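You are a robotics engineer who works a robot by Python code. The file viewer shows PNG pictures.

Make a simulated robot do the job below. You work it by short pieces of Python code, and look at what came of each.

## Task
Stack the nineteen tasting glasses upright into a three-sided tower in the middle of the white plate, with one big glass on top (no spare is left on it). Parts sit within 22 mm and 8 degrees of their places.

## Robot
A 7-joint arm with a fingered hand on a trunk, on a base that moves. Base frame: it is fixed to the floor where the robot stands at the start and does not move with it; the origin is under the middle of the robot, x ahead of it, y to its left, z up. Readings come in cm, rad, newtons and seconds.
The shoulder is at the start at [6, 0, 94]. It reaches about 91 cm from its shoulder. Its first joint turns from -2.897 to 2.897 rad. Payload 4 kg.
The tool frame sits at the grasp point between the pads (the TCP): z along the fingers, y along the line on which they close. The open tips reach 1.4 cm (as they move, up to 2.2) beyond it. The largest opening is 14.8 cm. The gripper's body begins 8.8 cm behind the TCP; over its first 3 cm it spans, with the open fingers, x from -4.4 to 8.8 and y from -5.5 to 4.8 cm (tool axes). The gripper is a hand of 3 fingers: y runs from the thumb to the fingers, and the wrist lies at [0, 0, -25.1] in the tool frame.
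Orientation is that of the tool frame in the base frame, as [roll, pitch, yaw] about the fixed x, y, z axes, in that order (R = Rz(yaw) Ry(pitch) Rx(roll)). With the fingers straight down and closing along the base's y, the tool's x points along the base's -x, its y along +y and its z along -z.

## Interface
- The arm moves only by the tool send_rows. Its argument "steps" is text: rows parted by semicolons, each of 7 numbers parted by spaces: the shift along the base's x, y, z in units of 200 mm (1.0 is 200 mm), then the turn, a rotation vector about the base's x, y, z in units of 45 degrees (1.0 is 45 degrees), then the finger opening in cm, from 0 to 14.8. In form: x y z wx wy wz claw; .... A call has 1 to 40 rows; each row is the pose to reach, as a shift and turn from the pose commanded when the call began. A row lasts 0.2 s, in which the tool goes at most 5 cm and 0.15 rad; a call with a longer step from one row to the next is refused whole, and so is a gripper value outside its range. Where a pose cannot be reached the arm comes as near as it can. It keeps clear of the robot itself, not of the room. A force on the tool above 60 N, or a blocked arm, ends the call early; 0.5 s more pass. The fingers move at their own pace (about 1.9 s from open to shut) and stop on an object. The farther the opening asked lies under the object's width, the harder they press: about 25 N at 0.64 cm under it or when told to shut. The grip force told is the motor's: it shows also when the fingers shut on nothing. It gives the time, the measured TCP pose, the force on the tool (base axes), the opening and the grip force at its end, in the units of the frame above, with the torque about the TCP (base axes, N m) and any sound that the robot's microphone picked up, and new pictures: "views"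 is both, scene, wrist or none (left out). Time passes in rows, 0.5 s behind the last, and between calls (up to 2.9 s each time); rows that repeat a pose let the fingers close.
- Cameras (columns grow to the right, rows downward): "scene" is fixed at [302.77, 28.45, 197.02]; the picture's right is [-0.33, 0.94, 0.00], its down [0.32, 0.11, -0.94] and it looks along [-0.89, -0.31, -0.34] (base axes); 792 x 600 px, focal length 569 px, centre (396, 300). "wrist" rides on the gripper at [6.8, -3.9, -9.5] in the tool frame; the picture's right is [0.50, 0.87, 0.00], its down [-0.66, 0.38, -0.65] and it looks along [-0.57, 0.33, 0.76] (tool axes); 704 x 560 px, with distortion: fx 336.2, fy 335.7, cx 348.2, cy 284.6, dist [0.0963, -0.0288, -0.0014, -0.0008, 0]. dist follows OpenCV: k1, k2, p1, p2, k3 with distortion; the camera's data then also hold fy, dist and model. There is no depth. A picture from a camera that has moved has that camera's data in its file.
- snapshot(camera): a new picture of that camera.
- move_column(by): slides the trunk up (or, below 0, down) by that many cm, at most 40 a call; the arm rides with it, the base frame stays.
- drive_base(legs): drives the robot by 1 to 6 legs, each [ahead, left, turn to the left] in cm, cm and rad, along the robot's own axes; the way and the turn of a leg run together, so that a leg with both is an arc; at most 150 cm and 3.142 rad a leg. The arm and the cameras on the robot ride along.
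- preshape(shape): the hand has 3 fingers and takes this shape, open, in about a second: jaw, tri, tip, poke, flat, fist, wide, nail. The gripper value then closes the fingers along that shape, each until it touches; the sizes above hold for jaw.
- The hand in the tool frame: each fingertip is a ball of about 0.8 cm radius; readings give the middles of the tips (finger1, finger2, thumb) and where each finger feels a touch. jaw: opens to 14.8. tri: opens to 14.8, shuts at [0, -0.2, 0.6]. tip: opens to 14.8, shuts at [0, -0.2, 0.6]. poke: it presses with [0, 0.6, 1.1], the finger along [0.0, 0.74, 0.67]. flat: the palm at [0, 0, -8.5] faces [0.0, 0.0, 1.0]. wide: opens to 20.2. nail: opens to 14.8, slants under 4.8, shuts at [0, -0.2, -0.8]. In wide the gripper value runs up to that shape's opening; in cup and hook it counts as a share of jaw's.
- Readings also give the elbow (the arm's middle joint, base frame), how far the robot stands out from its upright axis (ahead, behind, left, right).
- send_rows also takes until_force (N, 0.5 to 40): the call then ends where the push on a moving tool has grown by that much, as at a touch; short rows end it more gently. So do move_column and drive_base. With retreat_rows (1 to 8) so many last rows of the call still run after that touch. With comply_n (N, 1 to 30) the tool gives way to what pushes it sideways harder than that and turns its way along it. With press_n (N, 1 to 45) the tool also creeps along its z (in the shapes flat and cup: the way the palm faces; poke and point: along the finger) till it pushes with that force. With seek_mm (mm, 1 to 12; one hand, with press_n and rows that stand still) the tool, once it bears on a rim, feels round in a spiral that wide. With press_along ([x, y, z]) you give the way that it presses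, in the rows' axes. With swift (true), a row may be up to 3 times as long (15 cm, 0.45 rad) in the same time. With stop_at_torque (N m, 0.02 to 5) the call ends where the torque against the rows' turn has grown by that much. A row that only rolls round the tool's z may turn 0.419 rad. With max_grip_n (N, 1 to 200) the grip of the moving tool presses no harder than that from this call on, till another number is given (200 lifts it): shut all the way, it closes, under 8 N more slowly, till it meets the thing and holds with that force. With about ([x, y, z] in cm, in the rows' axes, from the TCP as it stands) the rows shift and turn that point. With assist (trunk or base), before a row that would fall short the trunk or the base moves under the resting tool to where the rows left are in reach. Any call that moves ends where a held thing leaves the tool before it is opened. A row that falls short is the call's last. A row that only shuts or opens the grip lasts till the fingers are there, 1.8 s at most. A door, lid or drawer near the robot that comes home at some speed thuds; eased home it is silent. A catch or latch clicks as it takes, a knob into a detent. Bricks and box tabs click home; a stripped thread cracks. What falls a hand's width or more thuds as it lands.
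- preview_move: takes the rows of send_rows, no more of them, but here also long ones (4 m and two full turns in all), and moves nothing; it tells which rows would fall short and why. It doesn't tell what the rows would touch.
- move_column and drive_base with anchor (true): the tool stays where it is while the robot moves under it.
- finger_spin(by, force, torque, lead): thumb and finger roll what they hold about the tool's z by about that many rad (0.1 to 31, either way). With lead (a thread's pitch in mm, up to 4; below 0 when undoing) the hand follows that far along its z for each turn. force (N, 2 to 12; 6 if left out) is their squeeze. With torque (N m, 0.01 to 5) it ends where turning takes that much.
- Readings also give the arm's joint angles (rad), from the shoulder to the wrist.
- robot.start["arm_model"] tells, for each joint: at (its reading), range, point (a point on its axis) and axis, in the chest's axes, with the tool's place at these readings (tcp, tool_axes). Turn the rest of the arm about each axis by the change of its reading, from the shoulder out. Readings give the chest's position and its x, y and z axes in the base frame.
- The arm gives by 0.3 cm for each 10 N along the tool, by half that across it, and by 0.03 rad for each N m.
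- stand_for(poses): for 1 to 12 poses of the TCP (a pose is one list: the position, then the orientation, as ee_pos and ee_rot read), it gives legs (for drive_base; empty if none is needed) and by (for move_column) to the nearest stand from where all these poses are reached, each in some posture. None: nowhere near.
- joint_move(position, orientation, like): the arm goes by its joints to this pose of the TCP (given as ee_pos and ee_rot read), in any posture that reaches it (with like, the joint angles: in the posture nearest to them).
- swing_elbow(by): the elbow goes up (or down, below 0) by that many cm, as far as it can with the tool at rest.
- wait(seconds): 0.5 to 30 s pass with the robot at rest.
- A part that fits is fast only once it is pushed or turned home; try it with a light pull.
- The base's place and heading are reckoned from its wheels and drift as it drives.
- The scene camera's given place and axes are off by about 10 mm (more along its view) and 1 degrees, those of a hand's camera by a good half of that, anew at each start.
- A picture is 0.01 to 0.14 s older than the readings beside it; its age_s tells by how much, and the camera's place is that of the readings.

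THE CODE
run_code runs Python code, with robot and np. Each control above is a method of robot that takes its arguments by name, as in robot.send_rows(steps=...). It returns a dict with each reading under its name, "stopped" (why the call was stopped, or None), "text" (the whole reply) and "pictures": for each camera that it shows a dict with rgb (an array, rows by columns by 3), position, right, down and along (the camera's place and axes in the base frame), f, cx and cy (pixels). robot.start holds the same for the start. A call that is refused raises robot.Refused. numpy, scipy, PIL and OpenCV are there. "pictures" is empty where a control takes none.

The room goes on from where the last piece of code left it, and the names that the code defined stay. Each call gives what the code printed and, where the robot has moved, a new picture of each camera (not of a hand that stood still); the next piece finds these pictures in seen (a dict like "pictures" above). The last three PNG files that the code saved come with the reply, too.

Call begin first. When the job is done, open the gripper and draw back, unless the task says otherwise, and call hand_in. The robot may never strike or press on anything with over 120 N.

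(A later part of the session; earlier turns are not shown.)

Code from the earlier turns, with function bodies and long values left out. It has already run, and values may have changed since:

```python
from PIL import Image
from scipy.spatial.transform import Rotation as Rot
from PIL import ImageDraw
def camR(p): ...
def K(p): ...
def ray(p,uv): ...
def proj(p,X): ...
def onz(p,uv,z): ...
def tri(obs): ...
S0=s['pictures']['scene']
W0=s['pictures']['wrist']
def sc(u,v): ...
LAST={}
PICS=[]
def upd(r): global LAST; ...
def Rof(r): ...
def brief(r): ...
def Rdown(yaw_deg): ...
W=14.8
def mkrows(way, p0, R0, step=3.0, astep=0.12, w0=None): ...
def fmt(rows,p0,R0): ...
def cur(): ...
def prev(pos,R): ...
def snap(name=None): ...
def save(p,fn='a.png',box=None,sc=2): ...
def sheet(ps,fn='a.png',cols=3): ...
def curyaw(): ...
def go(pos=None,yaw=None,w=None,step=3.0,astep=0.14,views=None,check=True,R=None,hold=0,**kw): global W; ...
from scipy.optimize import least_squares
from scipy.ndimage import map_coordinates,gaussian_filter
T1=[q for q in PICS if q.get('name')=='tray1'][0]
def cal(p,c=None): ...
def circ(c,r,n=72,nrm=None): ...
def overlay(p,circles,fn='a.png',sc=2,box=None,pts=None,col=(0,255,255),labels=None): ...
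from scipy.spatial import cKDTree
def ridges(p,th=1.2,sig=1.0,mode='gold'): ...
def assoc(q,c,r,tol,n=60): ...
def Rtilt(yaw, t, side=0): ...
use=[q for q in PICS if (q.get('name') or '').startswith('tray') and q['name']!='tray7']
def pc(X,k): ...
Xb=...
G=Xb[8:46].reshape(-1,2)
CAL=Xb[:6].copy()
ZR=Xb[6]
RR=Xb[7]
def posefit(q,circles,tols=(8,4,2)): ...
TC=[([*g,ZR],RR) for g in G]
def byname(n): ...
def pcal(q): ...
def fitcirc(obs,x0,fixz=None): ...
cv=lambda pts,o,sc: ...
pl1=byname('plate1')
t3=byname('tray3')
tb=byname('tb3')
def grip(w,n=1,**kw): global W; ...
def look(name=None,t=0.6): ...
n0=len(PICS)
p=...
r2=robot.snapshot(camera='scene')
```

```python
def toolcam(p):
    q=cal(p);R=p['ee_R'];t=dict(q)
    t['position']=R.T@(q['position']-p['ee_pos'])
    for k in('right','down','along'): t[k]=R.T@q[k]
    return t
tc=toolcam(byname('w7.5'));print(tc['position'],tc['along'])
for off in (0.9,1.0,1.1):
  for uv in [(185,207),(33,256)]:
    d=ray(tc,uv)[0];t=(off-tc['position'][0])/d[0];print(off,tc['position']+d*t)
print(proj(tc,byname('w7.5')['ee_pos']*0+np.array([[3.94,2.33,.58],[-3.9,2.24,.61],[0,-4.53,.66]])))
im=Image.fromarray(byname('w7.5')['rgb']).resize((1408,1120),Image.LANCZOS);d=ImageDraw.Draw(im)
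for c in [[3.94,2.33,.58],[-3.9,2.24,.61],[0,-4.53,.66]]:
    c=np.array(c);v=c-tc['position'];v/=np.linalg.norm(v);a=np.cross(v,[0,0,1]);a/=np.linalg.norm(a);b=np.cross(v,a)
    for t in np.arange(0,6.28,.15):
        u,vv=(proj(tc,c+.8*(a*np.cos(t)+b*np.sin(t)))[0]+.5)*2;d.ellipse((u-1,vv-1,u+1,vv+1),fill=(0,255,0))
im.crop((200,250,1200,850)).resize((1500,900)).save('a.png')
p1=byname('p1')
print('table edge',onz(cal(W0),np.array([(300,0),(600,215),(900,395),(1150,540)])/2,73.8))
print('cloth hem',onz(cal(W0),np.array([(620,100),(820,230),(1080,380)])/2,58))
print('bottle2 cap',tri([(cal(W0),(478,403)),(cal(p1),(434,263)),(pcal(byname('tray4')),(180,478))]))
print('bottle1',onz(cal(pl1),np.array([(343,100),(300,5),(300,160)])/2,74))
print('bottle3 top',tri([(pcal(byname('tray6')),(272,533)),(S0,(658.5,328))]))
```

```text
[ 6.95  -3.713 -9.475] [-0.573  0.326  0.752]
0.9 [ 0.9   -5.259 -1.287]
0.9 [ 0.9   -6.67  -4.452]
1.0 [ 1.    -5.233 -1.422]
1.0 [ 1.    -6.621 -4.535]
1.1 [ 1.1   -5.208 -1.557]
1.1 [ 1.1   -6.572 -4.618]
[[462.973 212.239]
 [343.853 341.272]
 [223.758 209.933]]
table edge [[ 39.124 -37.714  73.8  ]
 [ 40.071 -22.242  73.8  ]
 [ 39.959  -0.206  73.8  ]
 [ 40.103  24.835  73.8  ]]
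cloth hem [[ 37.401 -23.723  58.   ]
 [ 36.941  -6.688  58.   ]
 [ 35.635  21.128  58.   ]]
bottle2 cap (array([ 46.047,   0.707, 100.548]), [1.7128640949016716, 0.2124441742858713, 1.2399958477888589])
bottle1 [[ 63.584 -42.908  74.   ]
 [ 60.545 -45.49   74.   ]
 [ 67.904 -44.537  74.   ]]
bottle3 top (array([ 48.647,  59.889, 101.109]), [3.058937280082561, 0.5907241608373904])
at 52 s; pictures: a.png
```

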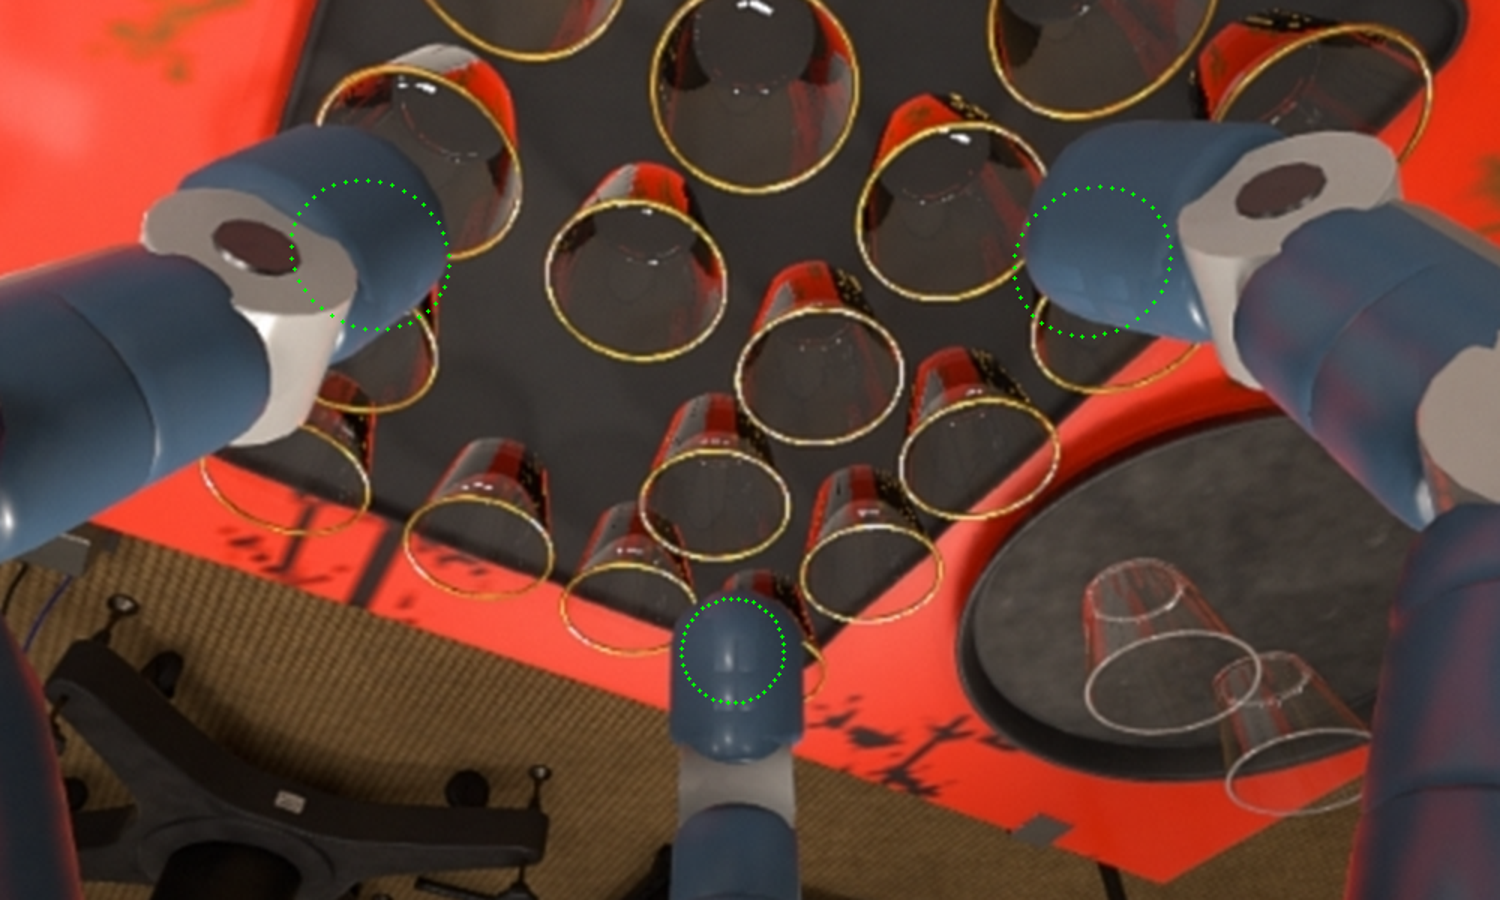

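```python
r=go([48,20,110],0)
r=upd(robot.drive_base(legs=[[14,-2,0]]));print(r['text'])
r=go([60,18,108],-170);p=look('self1');save(p,'a.png',sc=1.5)
```

```text
time: 54.6
ee_pos: [61.87, 17.98, 110.25]
ee_rot: [-3.134, 0.0, 3.14]
force: [-0.1, 0.3, -0.1]
wrist_torque: [0.03, 0.03, 0.0]
width: 7.43
gripper_force: 0.0
shape: jaw
fingertips: [[3.89, 2.31, 0.63], [-3.87, 2.22, 0.62], [0.01, -4.46, 0.62]]
joint angles: [-0.182, 0.379, 0.346, 1.599, -0.141, 1.192, -1.011]
elbow: [34.74, 1.81, 144.02]
trunk travel left (down, up): [-57.5, 1.5]
robot x, y, heading: [13.38, -2.0, 0.0]
stands out: [55.1, 30.5, 32.9, 28.3]
chest position: [13.89, -2.16, 114.09]
chest axes: [[1.0, 0.0016, 0.0001], [-0.0016, 1.0, -0.0001], [-0.0001, 0.0001, 1.0]]
at 60 s; pictures: scene, wrist, a.png
```

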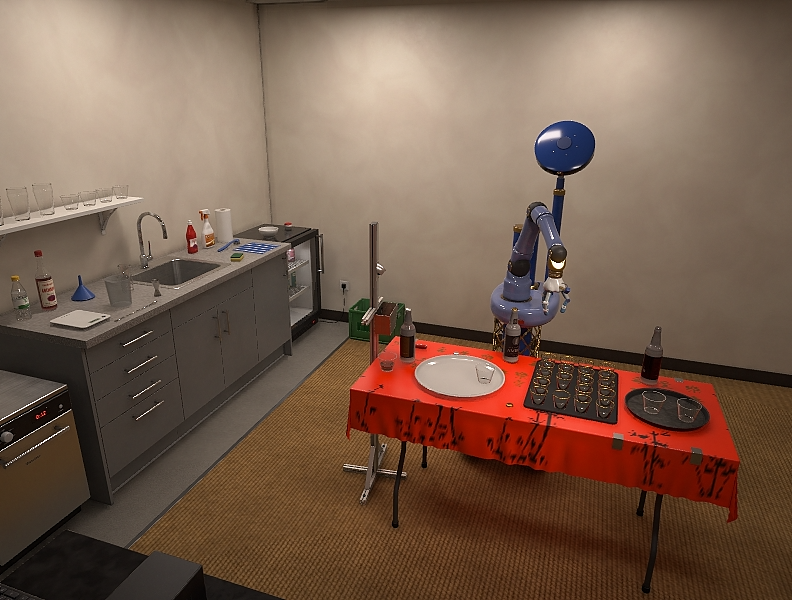

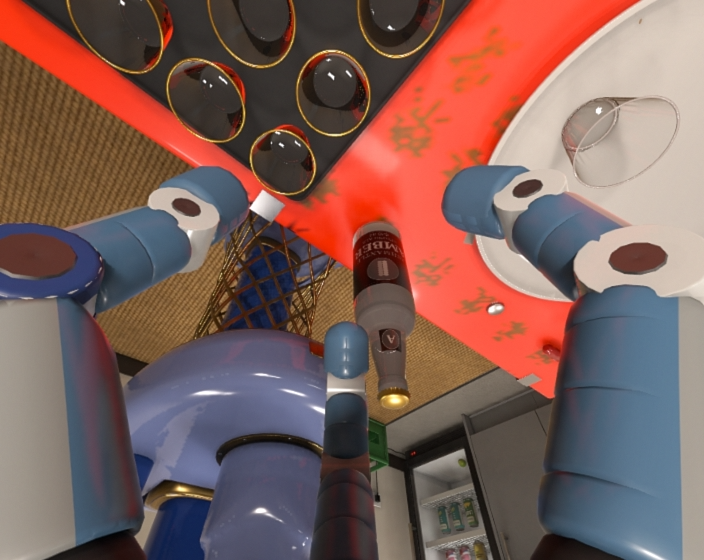

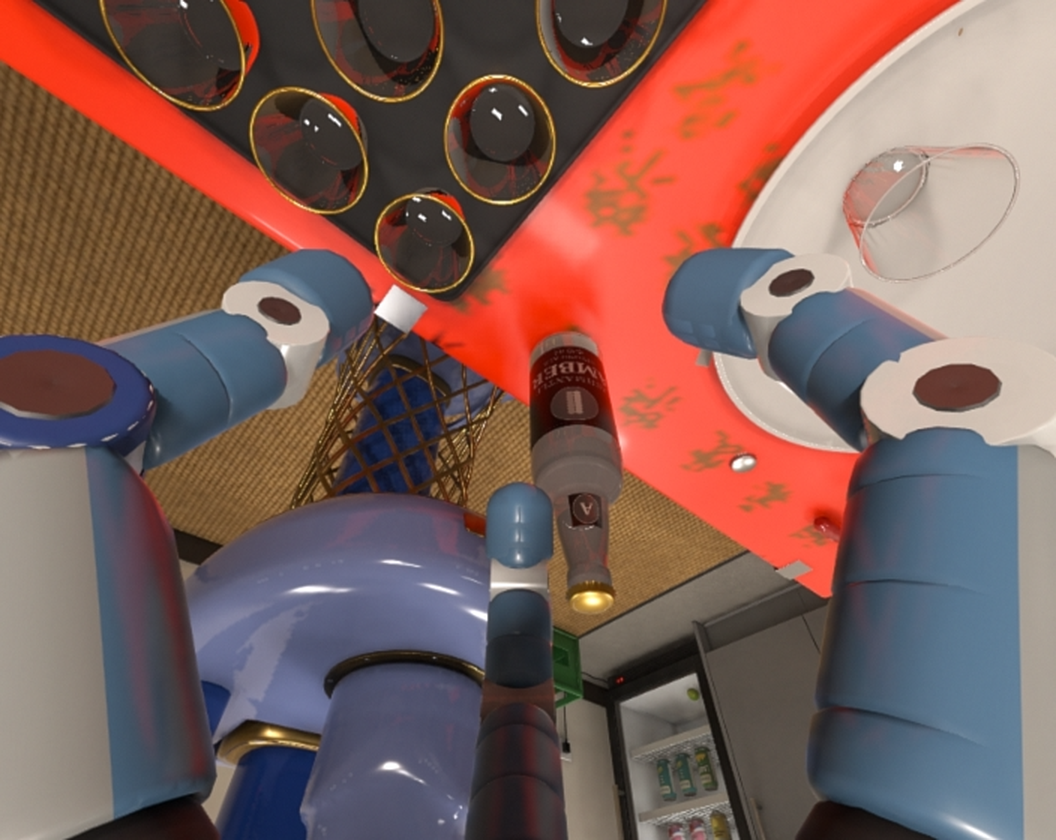

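```python
def minrad(q,uvs,c):
    q=cal(q);out=[]
    for d in ray(q,uvs):
        t=-((q['position'][:2]-c)@d[:2])/(d[:2]@d[:2]);P=q['position']+t*d;out.append((round(np.hypot(*(P[:2]-c)),1),round(P[2],1)))
    return out
t8=byname('tray8')
print('lattice',minrad(t8,[(82,312),(120,230),(160,178),(195,358),(230,300),(275,240)],np.array([0,0])))
print('disk',minrad(t8,[(231,420),(222,445),(215,380)],np.array([0,0])))
print('self1',minrad(p,np.array([(295,505),(340,360),(470,490),(500,395),(188,580)])/1.5,np.array(LAST['chest position'][:2])))
print(posefit(p,TC),LAST['robot x, y, heading'],LAST['chest position'])
```

```text
lattice [(np.float64(15.3), np.float64(72.9)), (np.float64(19.8), np.float64(51.8)), (np.float64(21.3), np.float64(28.0)), (np.float64(6.1), np.float64(73.0)), (np.float64(8.3), np.float64(54.4)), (np.float64(14.6), np.float64(24.2))]
disk [(np.float64(16.7), np.float64(85.3)), (np.float64(16.4), np.float64(89.9)), (np.float64(11.4), np.float64(77.3))]
self1 [(np.float64(15.4), np.float64(77.3)), (np.float64(18.0), np.float64(49.0)), (np.float64(6.4), np.float64(67.5)), (np.float64(10.0), np.float64(44.6)), (np.float64(21.2), np.float64(90.2))]
(array([-0.192, -1.027, -4.246, -0.084,  0.091,  0.127]), np.float64(0.1500256647178019)) [13.35, -1.99, 0.0] [13.88, -2.15, 114.09]
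at 60 s; pictures: none, as the robot has not moved
```

```python
r=upd(robot.drive_base(legs=[[6,0,0]]));brief(r);print(r['robot x, y, heading'],r['chest position'])
n0=len(PICS)
p=look('B1');print(posefit(p,TC))
go([66,22,102],-60);p=look('B2');print(posefit(p,TC))
go([66,22,100],0);p=look('B3');print(posefit(p,TC))
go([72,0,106],-120);p=look('P1')
go([72,-14,102],-120);p=look('P2')
go([70,-18,104],-30);p=look('P3')
go([66,-22,104],20);p=look('P4')
go([78,-18,104],-200);p=look('P5')
print(LAST['elbow'],LAST['joint angles'])
sheet(PICS[-6:],'a.png')
```

```text
t 61.3 pos [66.04, 17.95, 107.83] rot [3.139, 0.002, 0.176] F [0.4, 0.9, 0.3] w 7.43 gf 0.0 stop None
[19.53, -1.7, -0.002] [20.04, -2.13, 113.97]
(array([-1.39 , -2.096, -5.853, -0.056,  0.148, -0.063]), np.float64(0.16252911188643496))
(array([ 1.641,  0.963, -1.829, -0.067, -0.042,  0.112]), np.float64(0.15951529398655137))
(array([ 2.562,  1.632, -5.772, -0.03 , -0.116,  0.085]), np.float64(0.1581489654379028))
[49.66, -4.39, 137.76] [0.038, 0.688, -0.421, 1.325, 0.283, 1.189, 1.442]
at 87 s; pictures: scene, wrist
```

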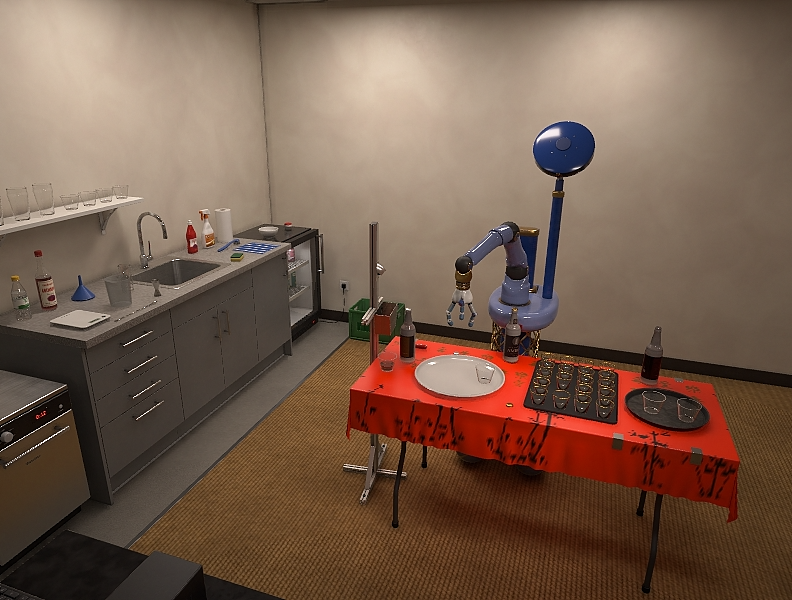

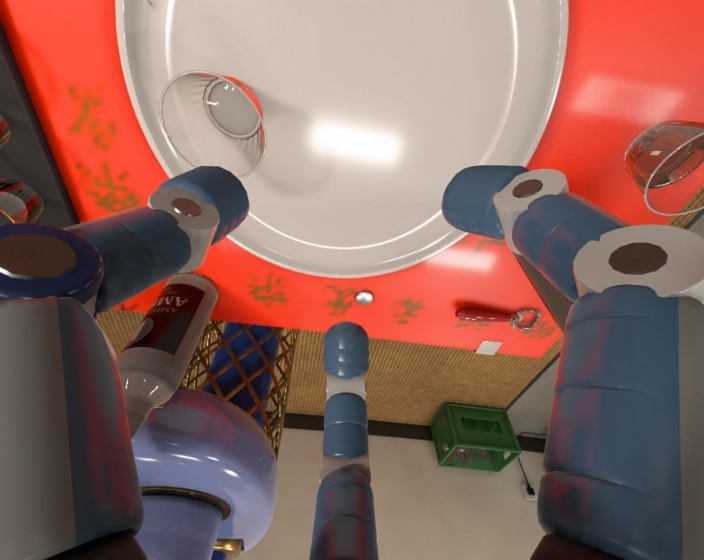

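```python
def sheet(ps,fn='a.png',cols=2):
    n=len(ps);rows=(n+cols-1)//cols
    im=Image.new('RGB',(704*cols,560*rows))
    for i,p in enumerate(ps): im.paste(Image.fromarray(p['rgb'] if isinstance(p,dict) else np.array(p)),(704*(i%cols),560*(i//cols)))
    if max(im.size)>1700: k=1700/max(im.size);im=im.resize((int(im.width*k),int(im.height*k)),Image.LANCZOS)
    im.save(fn)
def plate_edges(p,c,r,rng=14):
    q=cal(p);a=p['rgb'].astype(float);P=circ(c,r,180)
    dd=P-q['position'];dd/=np.linalg.norm(dd,axis=1,keepdims=True)
    uv=proj(q,P);u2=proj(q,circ(c,r+.3,180));n=u2-uv;tg=np.roll(uv,-1,0)-np.roll(uv,1,0);tg/=np.linalg.norm(tg,axis=1,keepdims=True)
    nn=np.c_[-tg[:,1],tg[:,0]];nn*=np.sign((nn*n).sum(1))[:,None]
    t=np.arange(-rng,rng+.01,.25);out=[]
    for i in range(180):
        if dd[i]@q['along']<.6: continue
        s_=uv[i]+t[:,None]*nn[i]
        if s_.min()<1 or s_[:,0].max()>702 or s_[:,1].max()>558: continue
        ch=[map_coordinates(a[...,k],s_[:,::-1].T,order=1) for k in range(3)]
        red=(ch[0]-ch[2])/(ch[0]+20)
        if not(red[-6:].min()>.6 and red[:6].max()<.25 and ch[2][:6].min()>110): continue
        k=np.nonzero(red<(red[-6:].mean()+red[:6].mean())/2)[0][-1]
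        out.append(s_[k]+nn[i]*.125)
    return np.array(out).reshape(-1,2)
PP=[byname(n) for n in['P1','P2','P3','P4','P5','self1']]
x=np.array([74.5,-18.2,76.2,20.2])
for rng in(16,8):
    ob=[(q,plate_edges(q,x[:3],x[3],rng)) for q in PP];ob=[o for o in ob if len(o[1])>5]
    x,sd=fitcirc(ob,x);print(x,sd,[len(o[1]) for o in ob])
for o in ob: print(fitcirc([o],x,fixz=x[2]))
PL=x.copy()
def fitrim(ps,c,r,key='rg',fixr=True,fixz=False,tols=(8,4,2,1.5),tilt=False,minn=12):
    x=np.r_[c,r,0,0].astype(float);free=np.array([1,1,not fixz,not fixr,tilt,tilt],bool)
    qs=[]
    for p in ps:
        if key not in p: p[key]={'rg':lambda:ridges(p,4),'dk':lambda:ridges(p,2.0,mode='dark'),'br':lambda:ridges(p,3.0,mode='bright')}[key]()
        q=cal(p);q['rg']=p[key];q['kd']=cKDTree(p[key][0]);qs.append(q)
    n=90
    for tol in tols:
        L=[]
        for q in qs:
            P=circ(x[:3],x[3],n,x[4:6]);dd=P-q['position'];dd/=np.linalg.norm(dd,axis=1,keepdims=True)
            uv=proj(q,P);tg=np.roll(uv,-1,0)-np.roll(uv,1,0);tg/=np.linalg.norm(tg,axis=1,keepdims=True)+1e-9
            pts,nr,st=q['rg'];d,j=q['kd'].query(uv,k=6)
            good=(d<tol)&(np.abs((nr[j]*tg[:,None]).sum(2))<.3)
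            ok=good.any(1)&(dd@q['along']>.55);jj=j[np.arange(n),good.argmax(1)]
            L.append((q,np.nonzero(ok)[0],pts[jj[ok]],np.c_[-tg[ok,1],tg[ok,0]]))
        cnt=sum(len(l[1]) for l in L)
        if cnt<minn: return None,cnt,9
        def f(y):
            z=x.copy();z[free]=y;P=circ(z[:3],z[3],n,z[4:6])
            return np.concatenate([((proj(q,P[i])-pt)*nr).sum(1) for q,i,pt,nr in L if len(i)])
        o=least_squares(f,x[free],loss='soft_l1',f_scale=.4);x[free]=o.x
    return x,cnt,float(np.std(o.fun))
print(fitrim(PP,[73.3,-6.95,81.3],4.35,'dk',fixr=False,tols=(5,3,2)))
for q in PP: print(q['name'],fitrim([q],[73.3,-6.95,81.3],4.35,'dk',fixz=True,tols=(5,3,2)))
print('round tray 1',fitrim([byname('tb3'),byname('w7.5'),byname('B3'),byname('w3.0')],[74.3,62.5,81.3],4.4,'br',fixr=False,tols=(5,3,2)))
sheet([overlay(q,[(PL[:3],PL[3]),([73.3,-6.95,81.3],4.35)],None,1) for q in PP[:4]])
```

```text
[ 74.546 -18.024  76.423  20.375] 0.13122079181198984 [122, 90, 67, 59, 74, 51]
[ 74.537 -18.026  76.407  20.372] 0.08483380113385348 [127, 87, 78, 62, 79, 54]
(array([ 74.618, -18.011,  76.407,  20.339]), 0.030593045640977964)
(array([ 74.508, -18.093,  76.085,  20.375]), 0.030659289781985278)
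(array([ 74.384, -18.012,  76.41 ,  20.377]), 0.014883638657686141)
(array([ 74.586, -18.116,  76.434,  20.428]), 0.06562036504913876)
(array([ 74.547, -17.936,  76.407,  20.423]), 0.01735804108948227)
(array([ 74.605, -18.034,  76.407,  20.381]), 0.02217672807071088)
(array([73.475, -6.76 , 81.52 ,  4.229,  0.   ,  0.   ]), 342, 0.8238292345004642)
P1 (array([73.515, -6.69 , 81.3  ,  4.35 ,  0.   ,  0.   ]), 61, 0.7069157676390021)
P2 (array([73.32 , -6.858, 81.3  ,  4.35 ,  0.   ,  0.   ]), 35, 0.7177929537094603)
P3 (array([73.239, -6.838, 81.3  ,  4.35 ,  0.   ,  0.   ]), 44, 0.8005984525966179)
P4 (array([73.485, -7.099, 81.3  ,  4.35 ,  0.   ,  0.   ]), 62, 0.8460275913622666)
P5 (array([73.29 , -6.747, 81.3  ,  4.35 ,  0.   ,  0.   ]), 45, 0.6731054248154156)
self1 (array([73.452, -6.822, 81.3  ,  4.35 ,  0.   ,  0.   ]), 57, 0.942996392331083)
round tray 1 (array([74.181, 62.55 , 81.064,  4.32 ,  0.   ,  0.   ]), 258, 0.8116755531501256)
at 87 s; pictures: a.png
```

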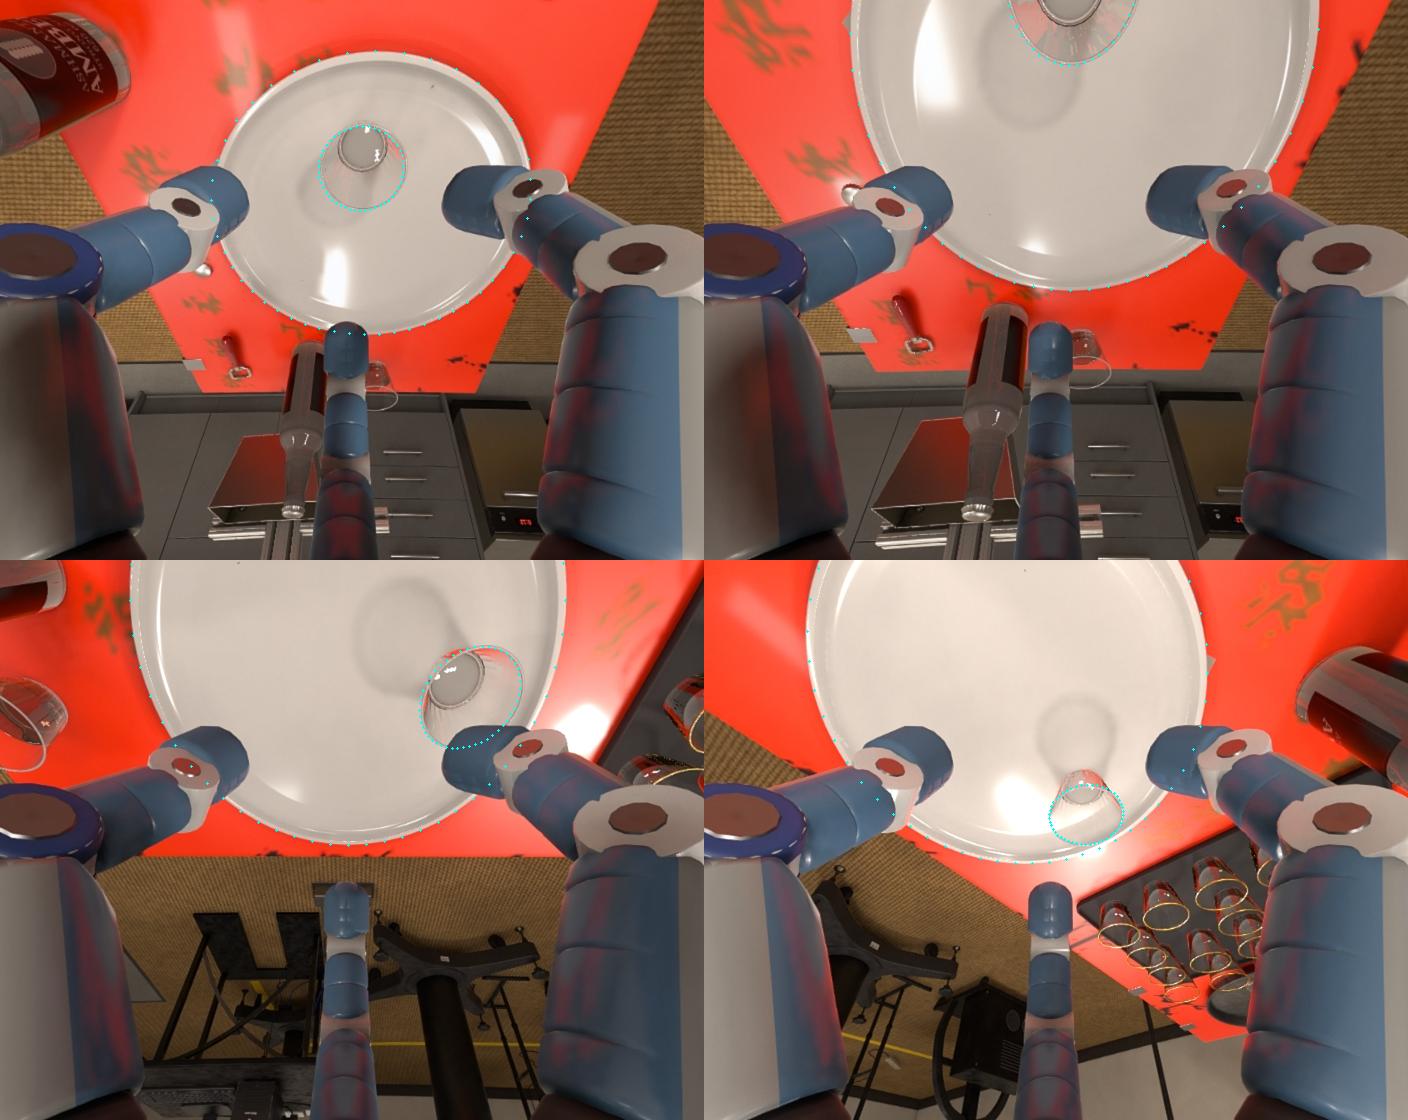

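```python
q=cal(byname('P5'));print('flat edge?',[np.hypot(*(onz(q,uv,z)[0,:2]-PL[:2])) for uv,z in [((330,255),74.7),((516,60),74.7),((400,240),74.7)]])
CP,CR=cur();CY=curyaw()
def sync():
    global CP,CR,CY
    CP,CR=cur();CY=curyaw()
def go(pos=None,yaw=None,w=None,step=3.0,astep=0.14,hold=0,tilt=None,via=None,**kw):
    global W,CP,CR,CY
    pos=CP.copy() if pos is None else np.array(pos,float)
    if yaw is None: yaw=CY
    if w is None: w=W
    Rt=Rot.identity() if tilt is None else Rot.from_rotvec([tilt[0],tilt[1],0])
    az=np.degrees(np.arctan2(pos[1]-LAST['chest position'][1],pos[0]-LAST['chest position'][0]-6))
    assert -250<yaw-az<70,'yaw near joint limit'
    k=max(1,int(np.ceil(abs(yaw-CY)/90)))
    way=[(CP+(pos-CP)*i/k,Rt*Rdown(CY+(yaw-CY)*i/k),w) for i in range(1,k+1)]
    rows=mkrows(way,CP,CR,step,astep);rows+=[rows[-1]]*hold
    while rows:
        ch,rows=rows[:40],rows[40:]
        r=upd(robot.send_rows(steps=fmt(ch,CP,CR),**kw));W=w
        CP,CR=ch[-1][0].copy(),ch[-1][1]
        if r['stopped']:
            print('STOPPED',r['stopped']);sync()
            if 'until_force' not in kw: raise Exception('stopped: '+r['text'])
            return r
    CY=yaw
    e=np.linalg.norm(np.array(r['ee_pos'])-pos);ea=(Rof(r)*CR.inv()).magnitude()
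    if e>0.8 or ea>0.04 or 'out of reach' in r['text']:
        print(r['text']);sync();raise Exception('off target %.2f %.3f'%(e,ea))
    if r['elbow'][2]<112: print('LOW ELBOW',r['elbow'])
    return r
RES=[]
def look(name=None,t=0.6):
    upd(robot.wait(seconds=t));p=snap(name)
    RES.append(np.r_[np.array(LAST['ee_pos'])-CP,(Rof(LAST)*CR.inv()).as_rotvec()*1000]);p['CP']=CP.copy();p['CR']=CR
    return p
def grip(w,n=1,**kw):
    global W
    r=upd(robot.send_rows(steps='; '.join(['0 0 0 0 0 0 %.3f'%w]*n),**kw));W=w;return r
go([72,10,104],-105,w=8.8)
go([*G[0],100]);p=look();print(RES[-1])
go([*G[0],90]);p=look();print(RES[-1],fitrim([p],[*G[0],ZR],RR))
go([*G[0],83],step=1.5);p=look();print(RES[-1],fitrim([p],[*G[0],ZR],RR),fitrim([p],[*G[0],ZR],RR,tilt=True))
print(LAST['text'])
overlay(p,TC,'a.png');
```

```text
flat edge? [np.float64(17.74491160607282), np.float64(16.904470603064965), np.float64(16.829720892263193)]
[-0.087 -0.031 -0.05   6.914 -1.246 -1.995]
[-0.017  0.039  0.07   6.914 -1.246 -1.995] (array([49.609, 18.621, 80.322,  3.482,  0.   ,  0.   ]), 90, 0.19449840133081167)
[-0.057  0.089 -0.06   6.914 -1.246 -1.995] (array([49.63 , 18.706, 80.39 ,  3.482,  0.   ,  0.   ]), 89, 0.30244427930030643) (array([49.633, 18.705, 80.383,  3.482, -0.004,  0.003]), 89, 0.27734684934070863)
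time: 96.4
ee_pos: [49.52, 18.77, 82.94]
ee_rot: [-3.141, -0.007, 1.307]
force: [0.4, -0.8, 0.7]
mean force: [-0.27, 0.16, 0.24]
wrist_torque: [-0.01, -0.01, -0.02]
width: 8.82
gripper_force: 0.1
shape: jaw
fingertips: [[4.47, 2.55, 0.57], [-4.5, 2.57, 0.58], [-0.04, -5.16, 0.49]]
joint angles: [-0.679, 0.616, 0.04, 2.361, -0.11, 0.161, 1.087]
elbow: [42.88, 11.89, 139.23]
trunk travel left (down, up): [-57.5, 1.5]
robot x, y, heading: [19.51, -1.7, -0.002]
stands out: [35.9, 33.5, 32.9, 28.4]
chest position: [19.92, -2.19, 114.03]
chest axes: [[1.0, 0.0019, 0.0], [-0.0019, 1.0, -0.0002], [0.0, 0.0002, 1.0]]
at 96 s; pictures: scene, wrist, a.png
```

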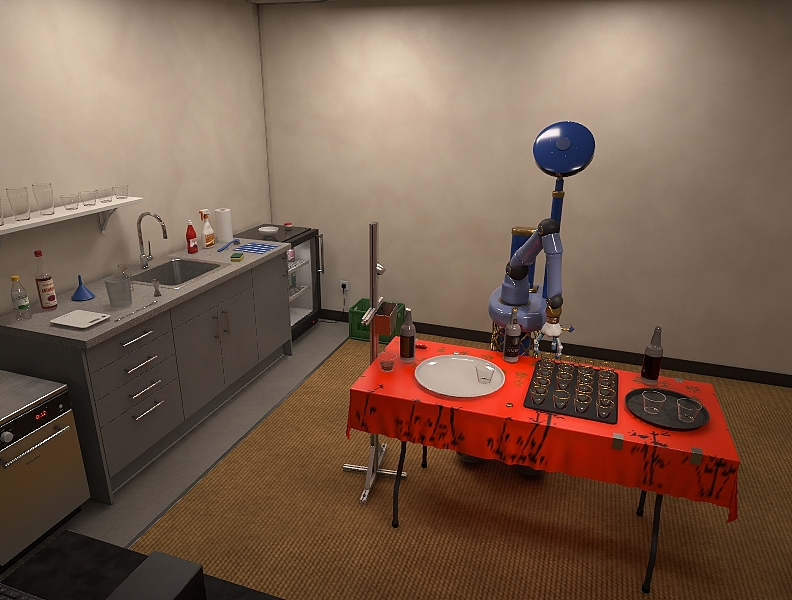

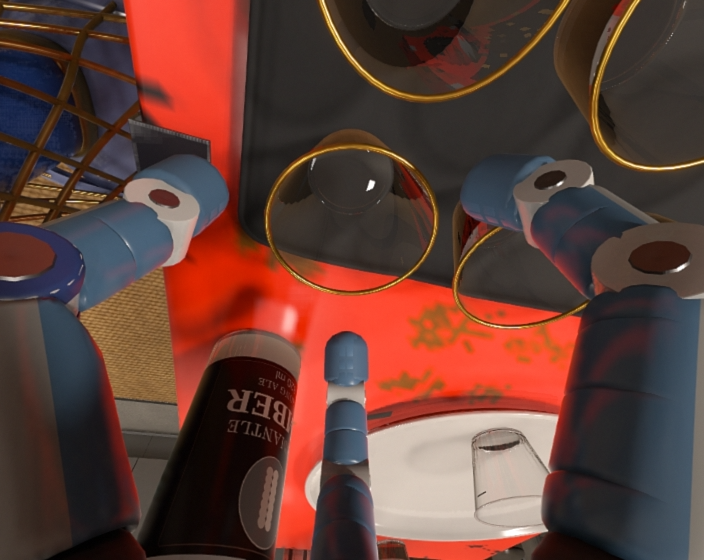

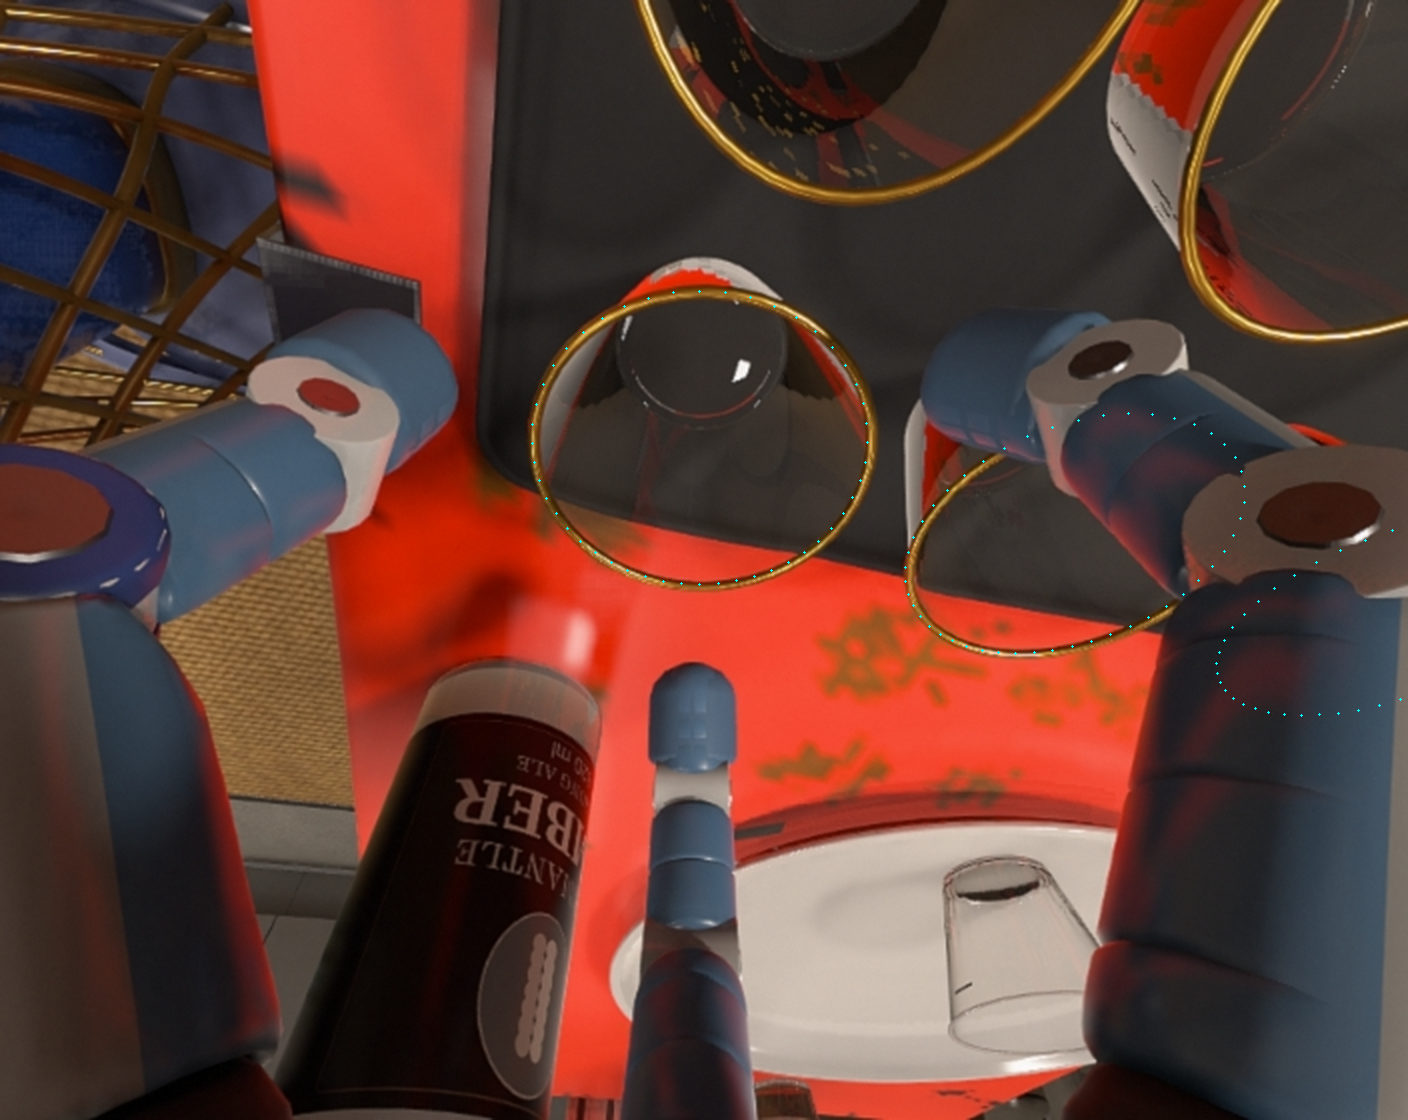

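```python
def inhand(p,c=(0,0,-0.3),r=None,key='rg',**kw):
    r=RR if r is None else r
    X=p['ee_pos']+p['ee_R']@np.array(c)
    x,cnt,sd=fitrim([p],X,r,key,tilt=True,tols=kw.pop('tols',(16,10,6,3,2)),**kw)
    if x is None: return None
    loc=p['ee_R'].T@(x[:3]-p['ee_pos'])
    nrm=p['ee_R'].T@Rot.from_rotvec([x[4],x[5],0]).apply([0,0,-1])
    return dict(loc=loc,nrm=nrm,tilt=np.degrees(np.arcsin(np.hypot(nrm[0],nrm[1]))),cnt=cnt,sd=sd,world=x)
go([49.66,18.66,80.05],step=.7);p=look();print(RES[-1],inhand(p))
r=grip(0,1,max_grip_n=6);print(r['text'])
p=look();print(inhand(p));print(LAST['text'])
save(p,'a.png')
```

```text
[-0.11  -0.08  -0.03   6.914 -1.246 -1.995] {'loc': array([ 0.062,  0.154, -0.312]), 'nrm': array([-0.01 , -0.003,  1.   ]), 'tilt': np.float64(0.6154722254099866), 'cnt': 90, 'sd': 0.39090967590442965, 'world': array([49.715, 18.597, 80.332,  3.482, -0.002,  0.005])}
time: 100.2
ee_pos: [49.55, 18.59, 80.02]
ee_rot: [-3.141, -0.007, 1.307]
force: [-0.3, 0.3, 0.0]
mean force: [0.1, 0.06, 0.07]
wrist_torque: [0.0, -0.01, -0.02]
width: 5.92
gripper_force: 6.5
shape: jaw
fingertips: [[3.43, 1.89, 0.55], [-3.39, 2.04, 0.6], [-0.01, -3.66, 0.53]]
touch: [[2.93, 1.55, 0.5], [-2.85, 1.71, 0.52], [0.0, -3.13, 0.47]]
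joint angles: [-0.693, 0.714, 0.023, 2.337, -0.11, 0.086, 1.086]
elbow: [45.01, 13.65, 137.07]
joints allow a turn about the tool's z of: [3.316, -5.236]
trunk travel left (down, up): [-57.5, 1.5]
robot x, y, heading: [19.51, -1.7, -0.002]
stands out: [35.6, 33.5, 32.9, 28.4]
chest position: [19.92, -2.19, 114.03]
chest axes: [[1.0, 0.0019, 0.0], [-0.0019, 1.0, -0.0001], [0.0, 0.0001, 1.0]]
{'loc': array([-0.061,  0.166, -0.352]), 'nrm': array([ 0.015, -0.007,  1.   ]), 'tilt': np.float64(0.9443462303983877), 'cnt': 87, 'sd': 0.42903329553240716, 'world': array([49.694, 18.485, 80.372,  3.482,  0.023,  0.001])}
time: 100.8
ee_pos: [49.55, 18.59, 80.02]
ee_rot: [-3.141, -0.007, 1.307]
force: [-0.3, 0.4, -0.5]
mean force: [-0.43, 0.21, 0.1]
wrist_torque: [0.02, 0.0, 0.04]
width: 5.92
gripper_force: 6.5
shape: jaw
fingertips: [[3.31, 1.98, 0.6], [-3.39, 2.04, 0.6], [-0.01, -3.66, 0.53]]
touch: [[2.95, 1.69, 0.45], [-2.84, 1.63, 0.43], [-0.04, -3.11, 0.51]]
joint angles: [-0.693, 0.714, 0.023, 2.337, -0.11, 0.086, 1.086]
elbow: [45.01, 13.65, 137.07]
trunk travel left (down, up): [-57.5, 1.5]
robot x, y, heading: [19.51, -1.7, -0.002]
stands out: [35.6, 33.5, 32.9, 28.4]
chest position: [19.92, -2.19, 114.03]
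chest axes: [[1.0, 0.0019, 0.0], [-0.0019, 1.0, -0.0001], [0.0, 0.0001, 1.0]]
at 101 s; pictures: scene, wrist, a.png
```

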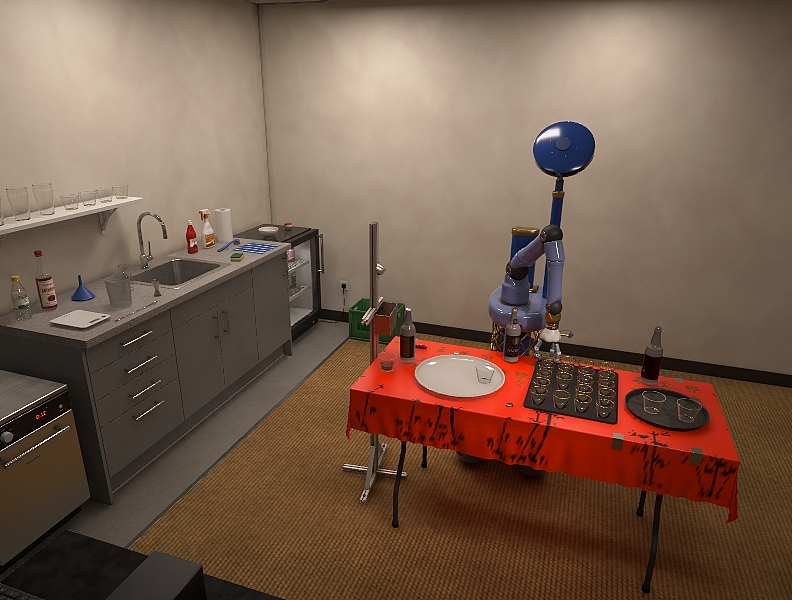

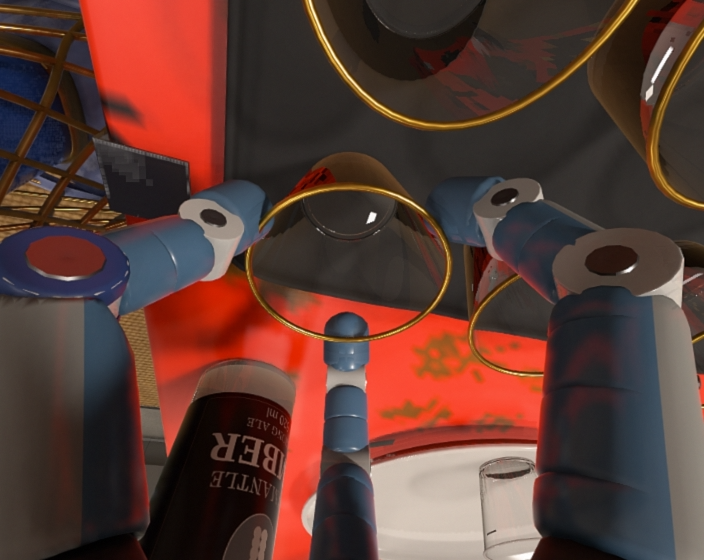

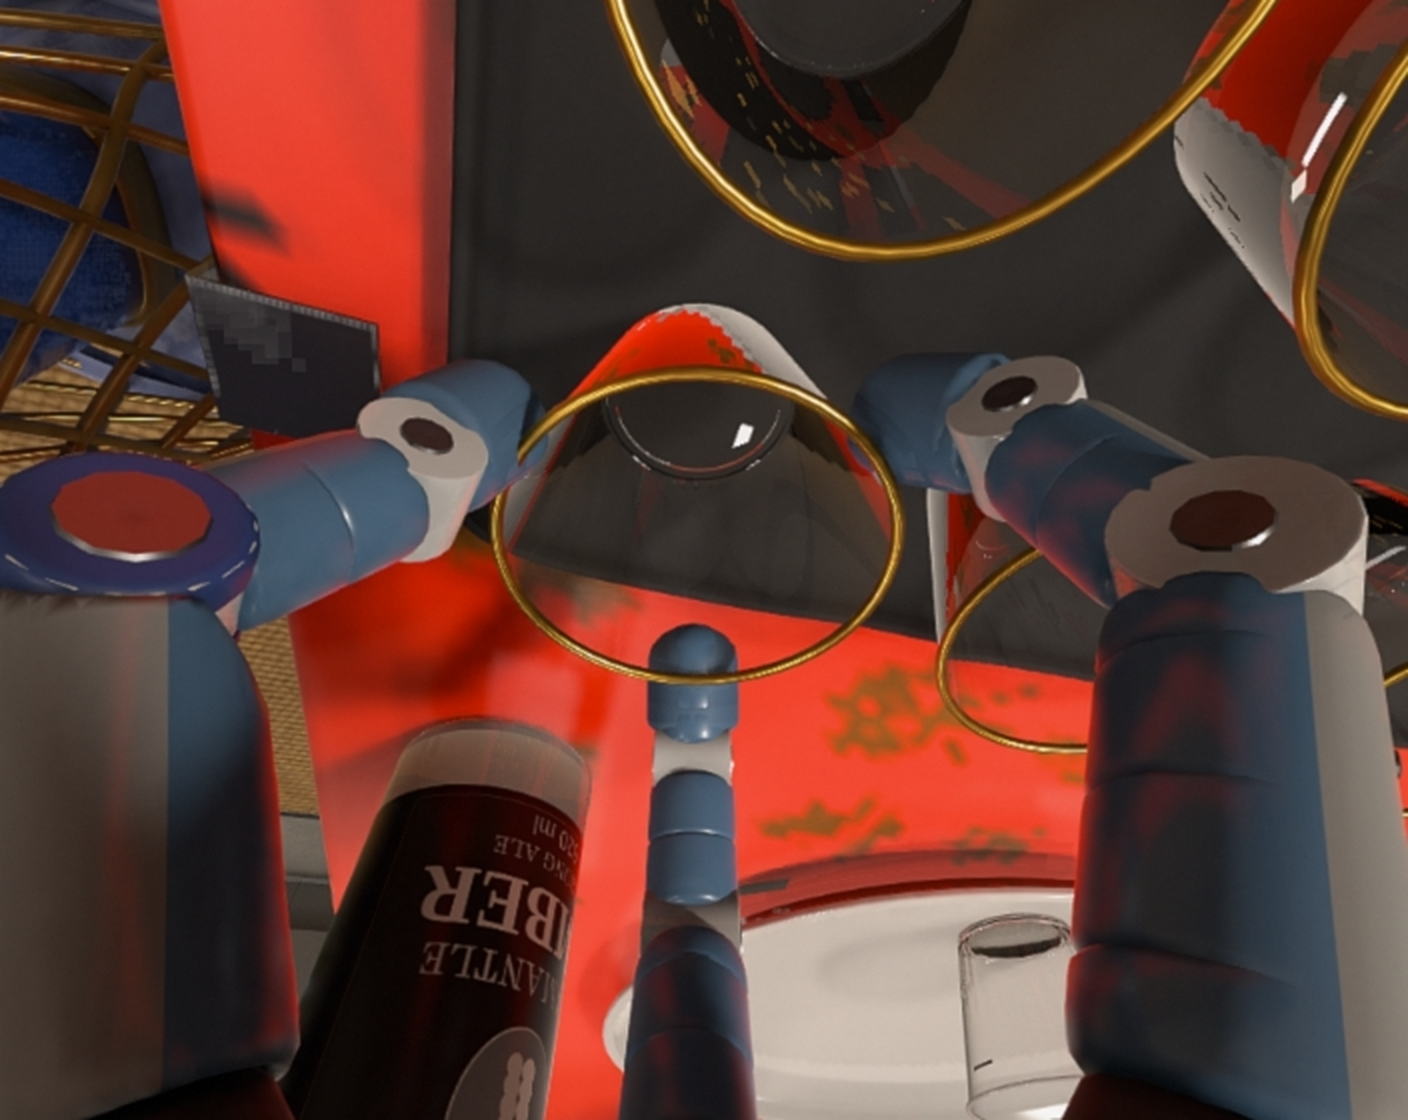

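```python
go(CP+[0,0,1.5],step=.5);p=look(t=1.5);print(inhand(p),LAST['mean force'],LAST['width'])
go(CP+[0,0,7.5],step=1.5);p=look(t=2);print(inhand(p),LAST['mean force'],LAST['width'])
go([64,8,92],-105);p=look(t=2);print(inhand(p),LAST['mean force'],LAST['width'],RES[-1])
save(p,'a.png',(200,100,500,380),5)
```

```text
{'loc': array([ 0.007,  0.11 , -0.461]), 'nrm': array([ 0.021, -0.002,  1.   ]), 'tilt': np.float64(1.2063905368982835), 'cnt': 87, 'sd': 0.41041586238611844, 'world': array([49.528, 18.644, 81.871,  3.482,  0.028, -0.004])} [0.45, 0.07, -0.29] 5.92
{'loc': array([ 0.033,  0.033, -0.448]), 'nrm': array([0.02 , 0.002, 1.   ]), 'tilt': np.float64(1.1398834856209146), 'cnt': 86, 'sd': 0.4423092962551876, 'world': array([49.61 , 18.67 , 89.518,  3.482,  0.025, -0.009])} [-0.05, 0.08, -0.06] 5.87
{'loc': array([-0.028,  0.119, -0.642]), 'nrm': array([ 0.016, -0.001,  1.   ]), 'tilt': np.float64(0.9082152691114573), 'cnt': 86, 'sd': 0.42479963638293256, 'world': array([64.038,  8.017, 92.501,  3.482,  0.024, -0.003])} [0.06, -0.22, -0.14] 5.87 [-0.07   0.08  -0.14   8.399  0.421 -2.987]
at 110 s; pictures: scene, wrist, a.png
```

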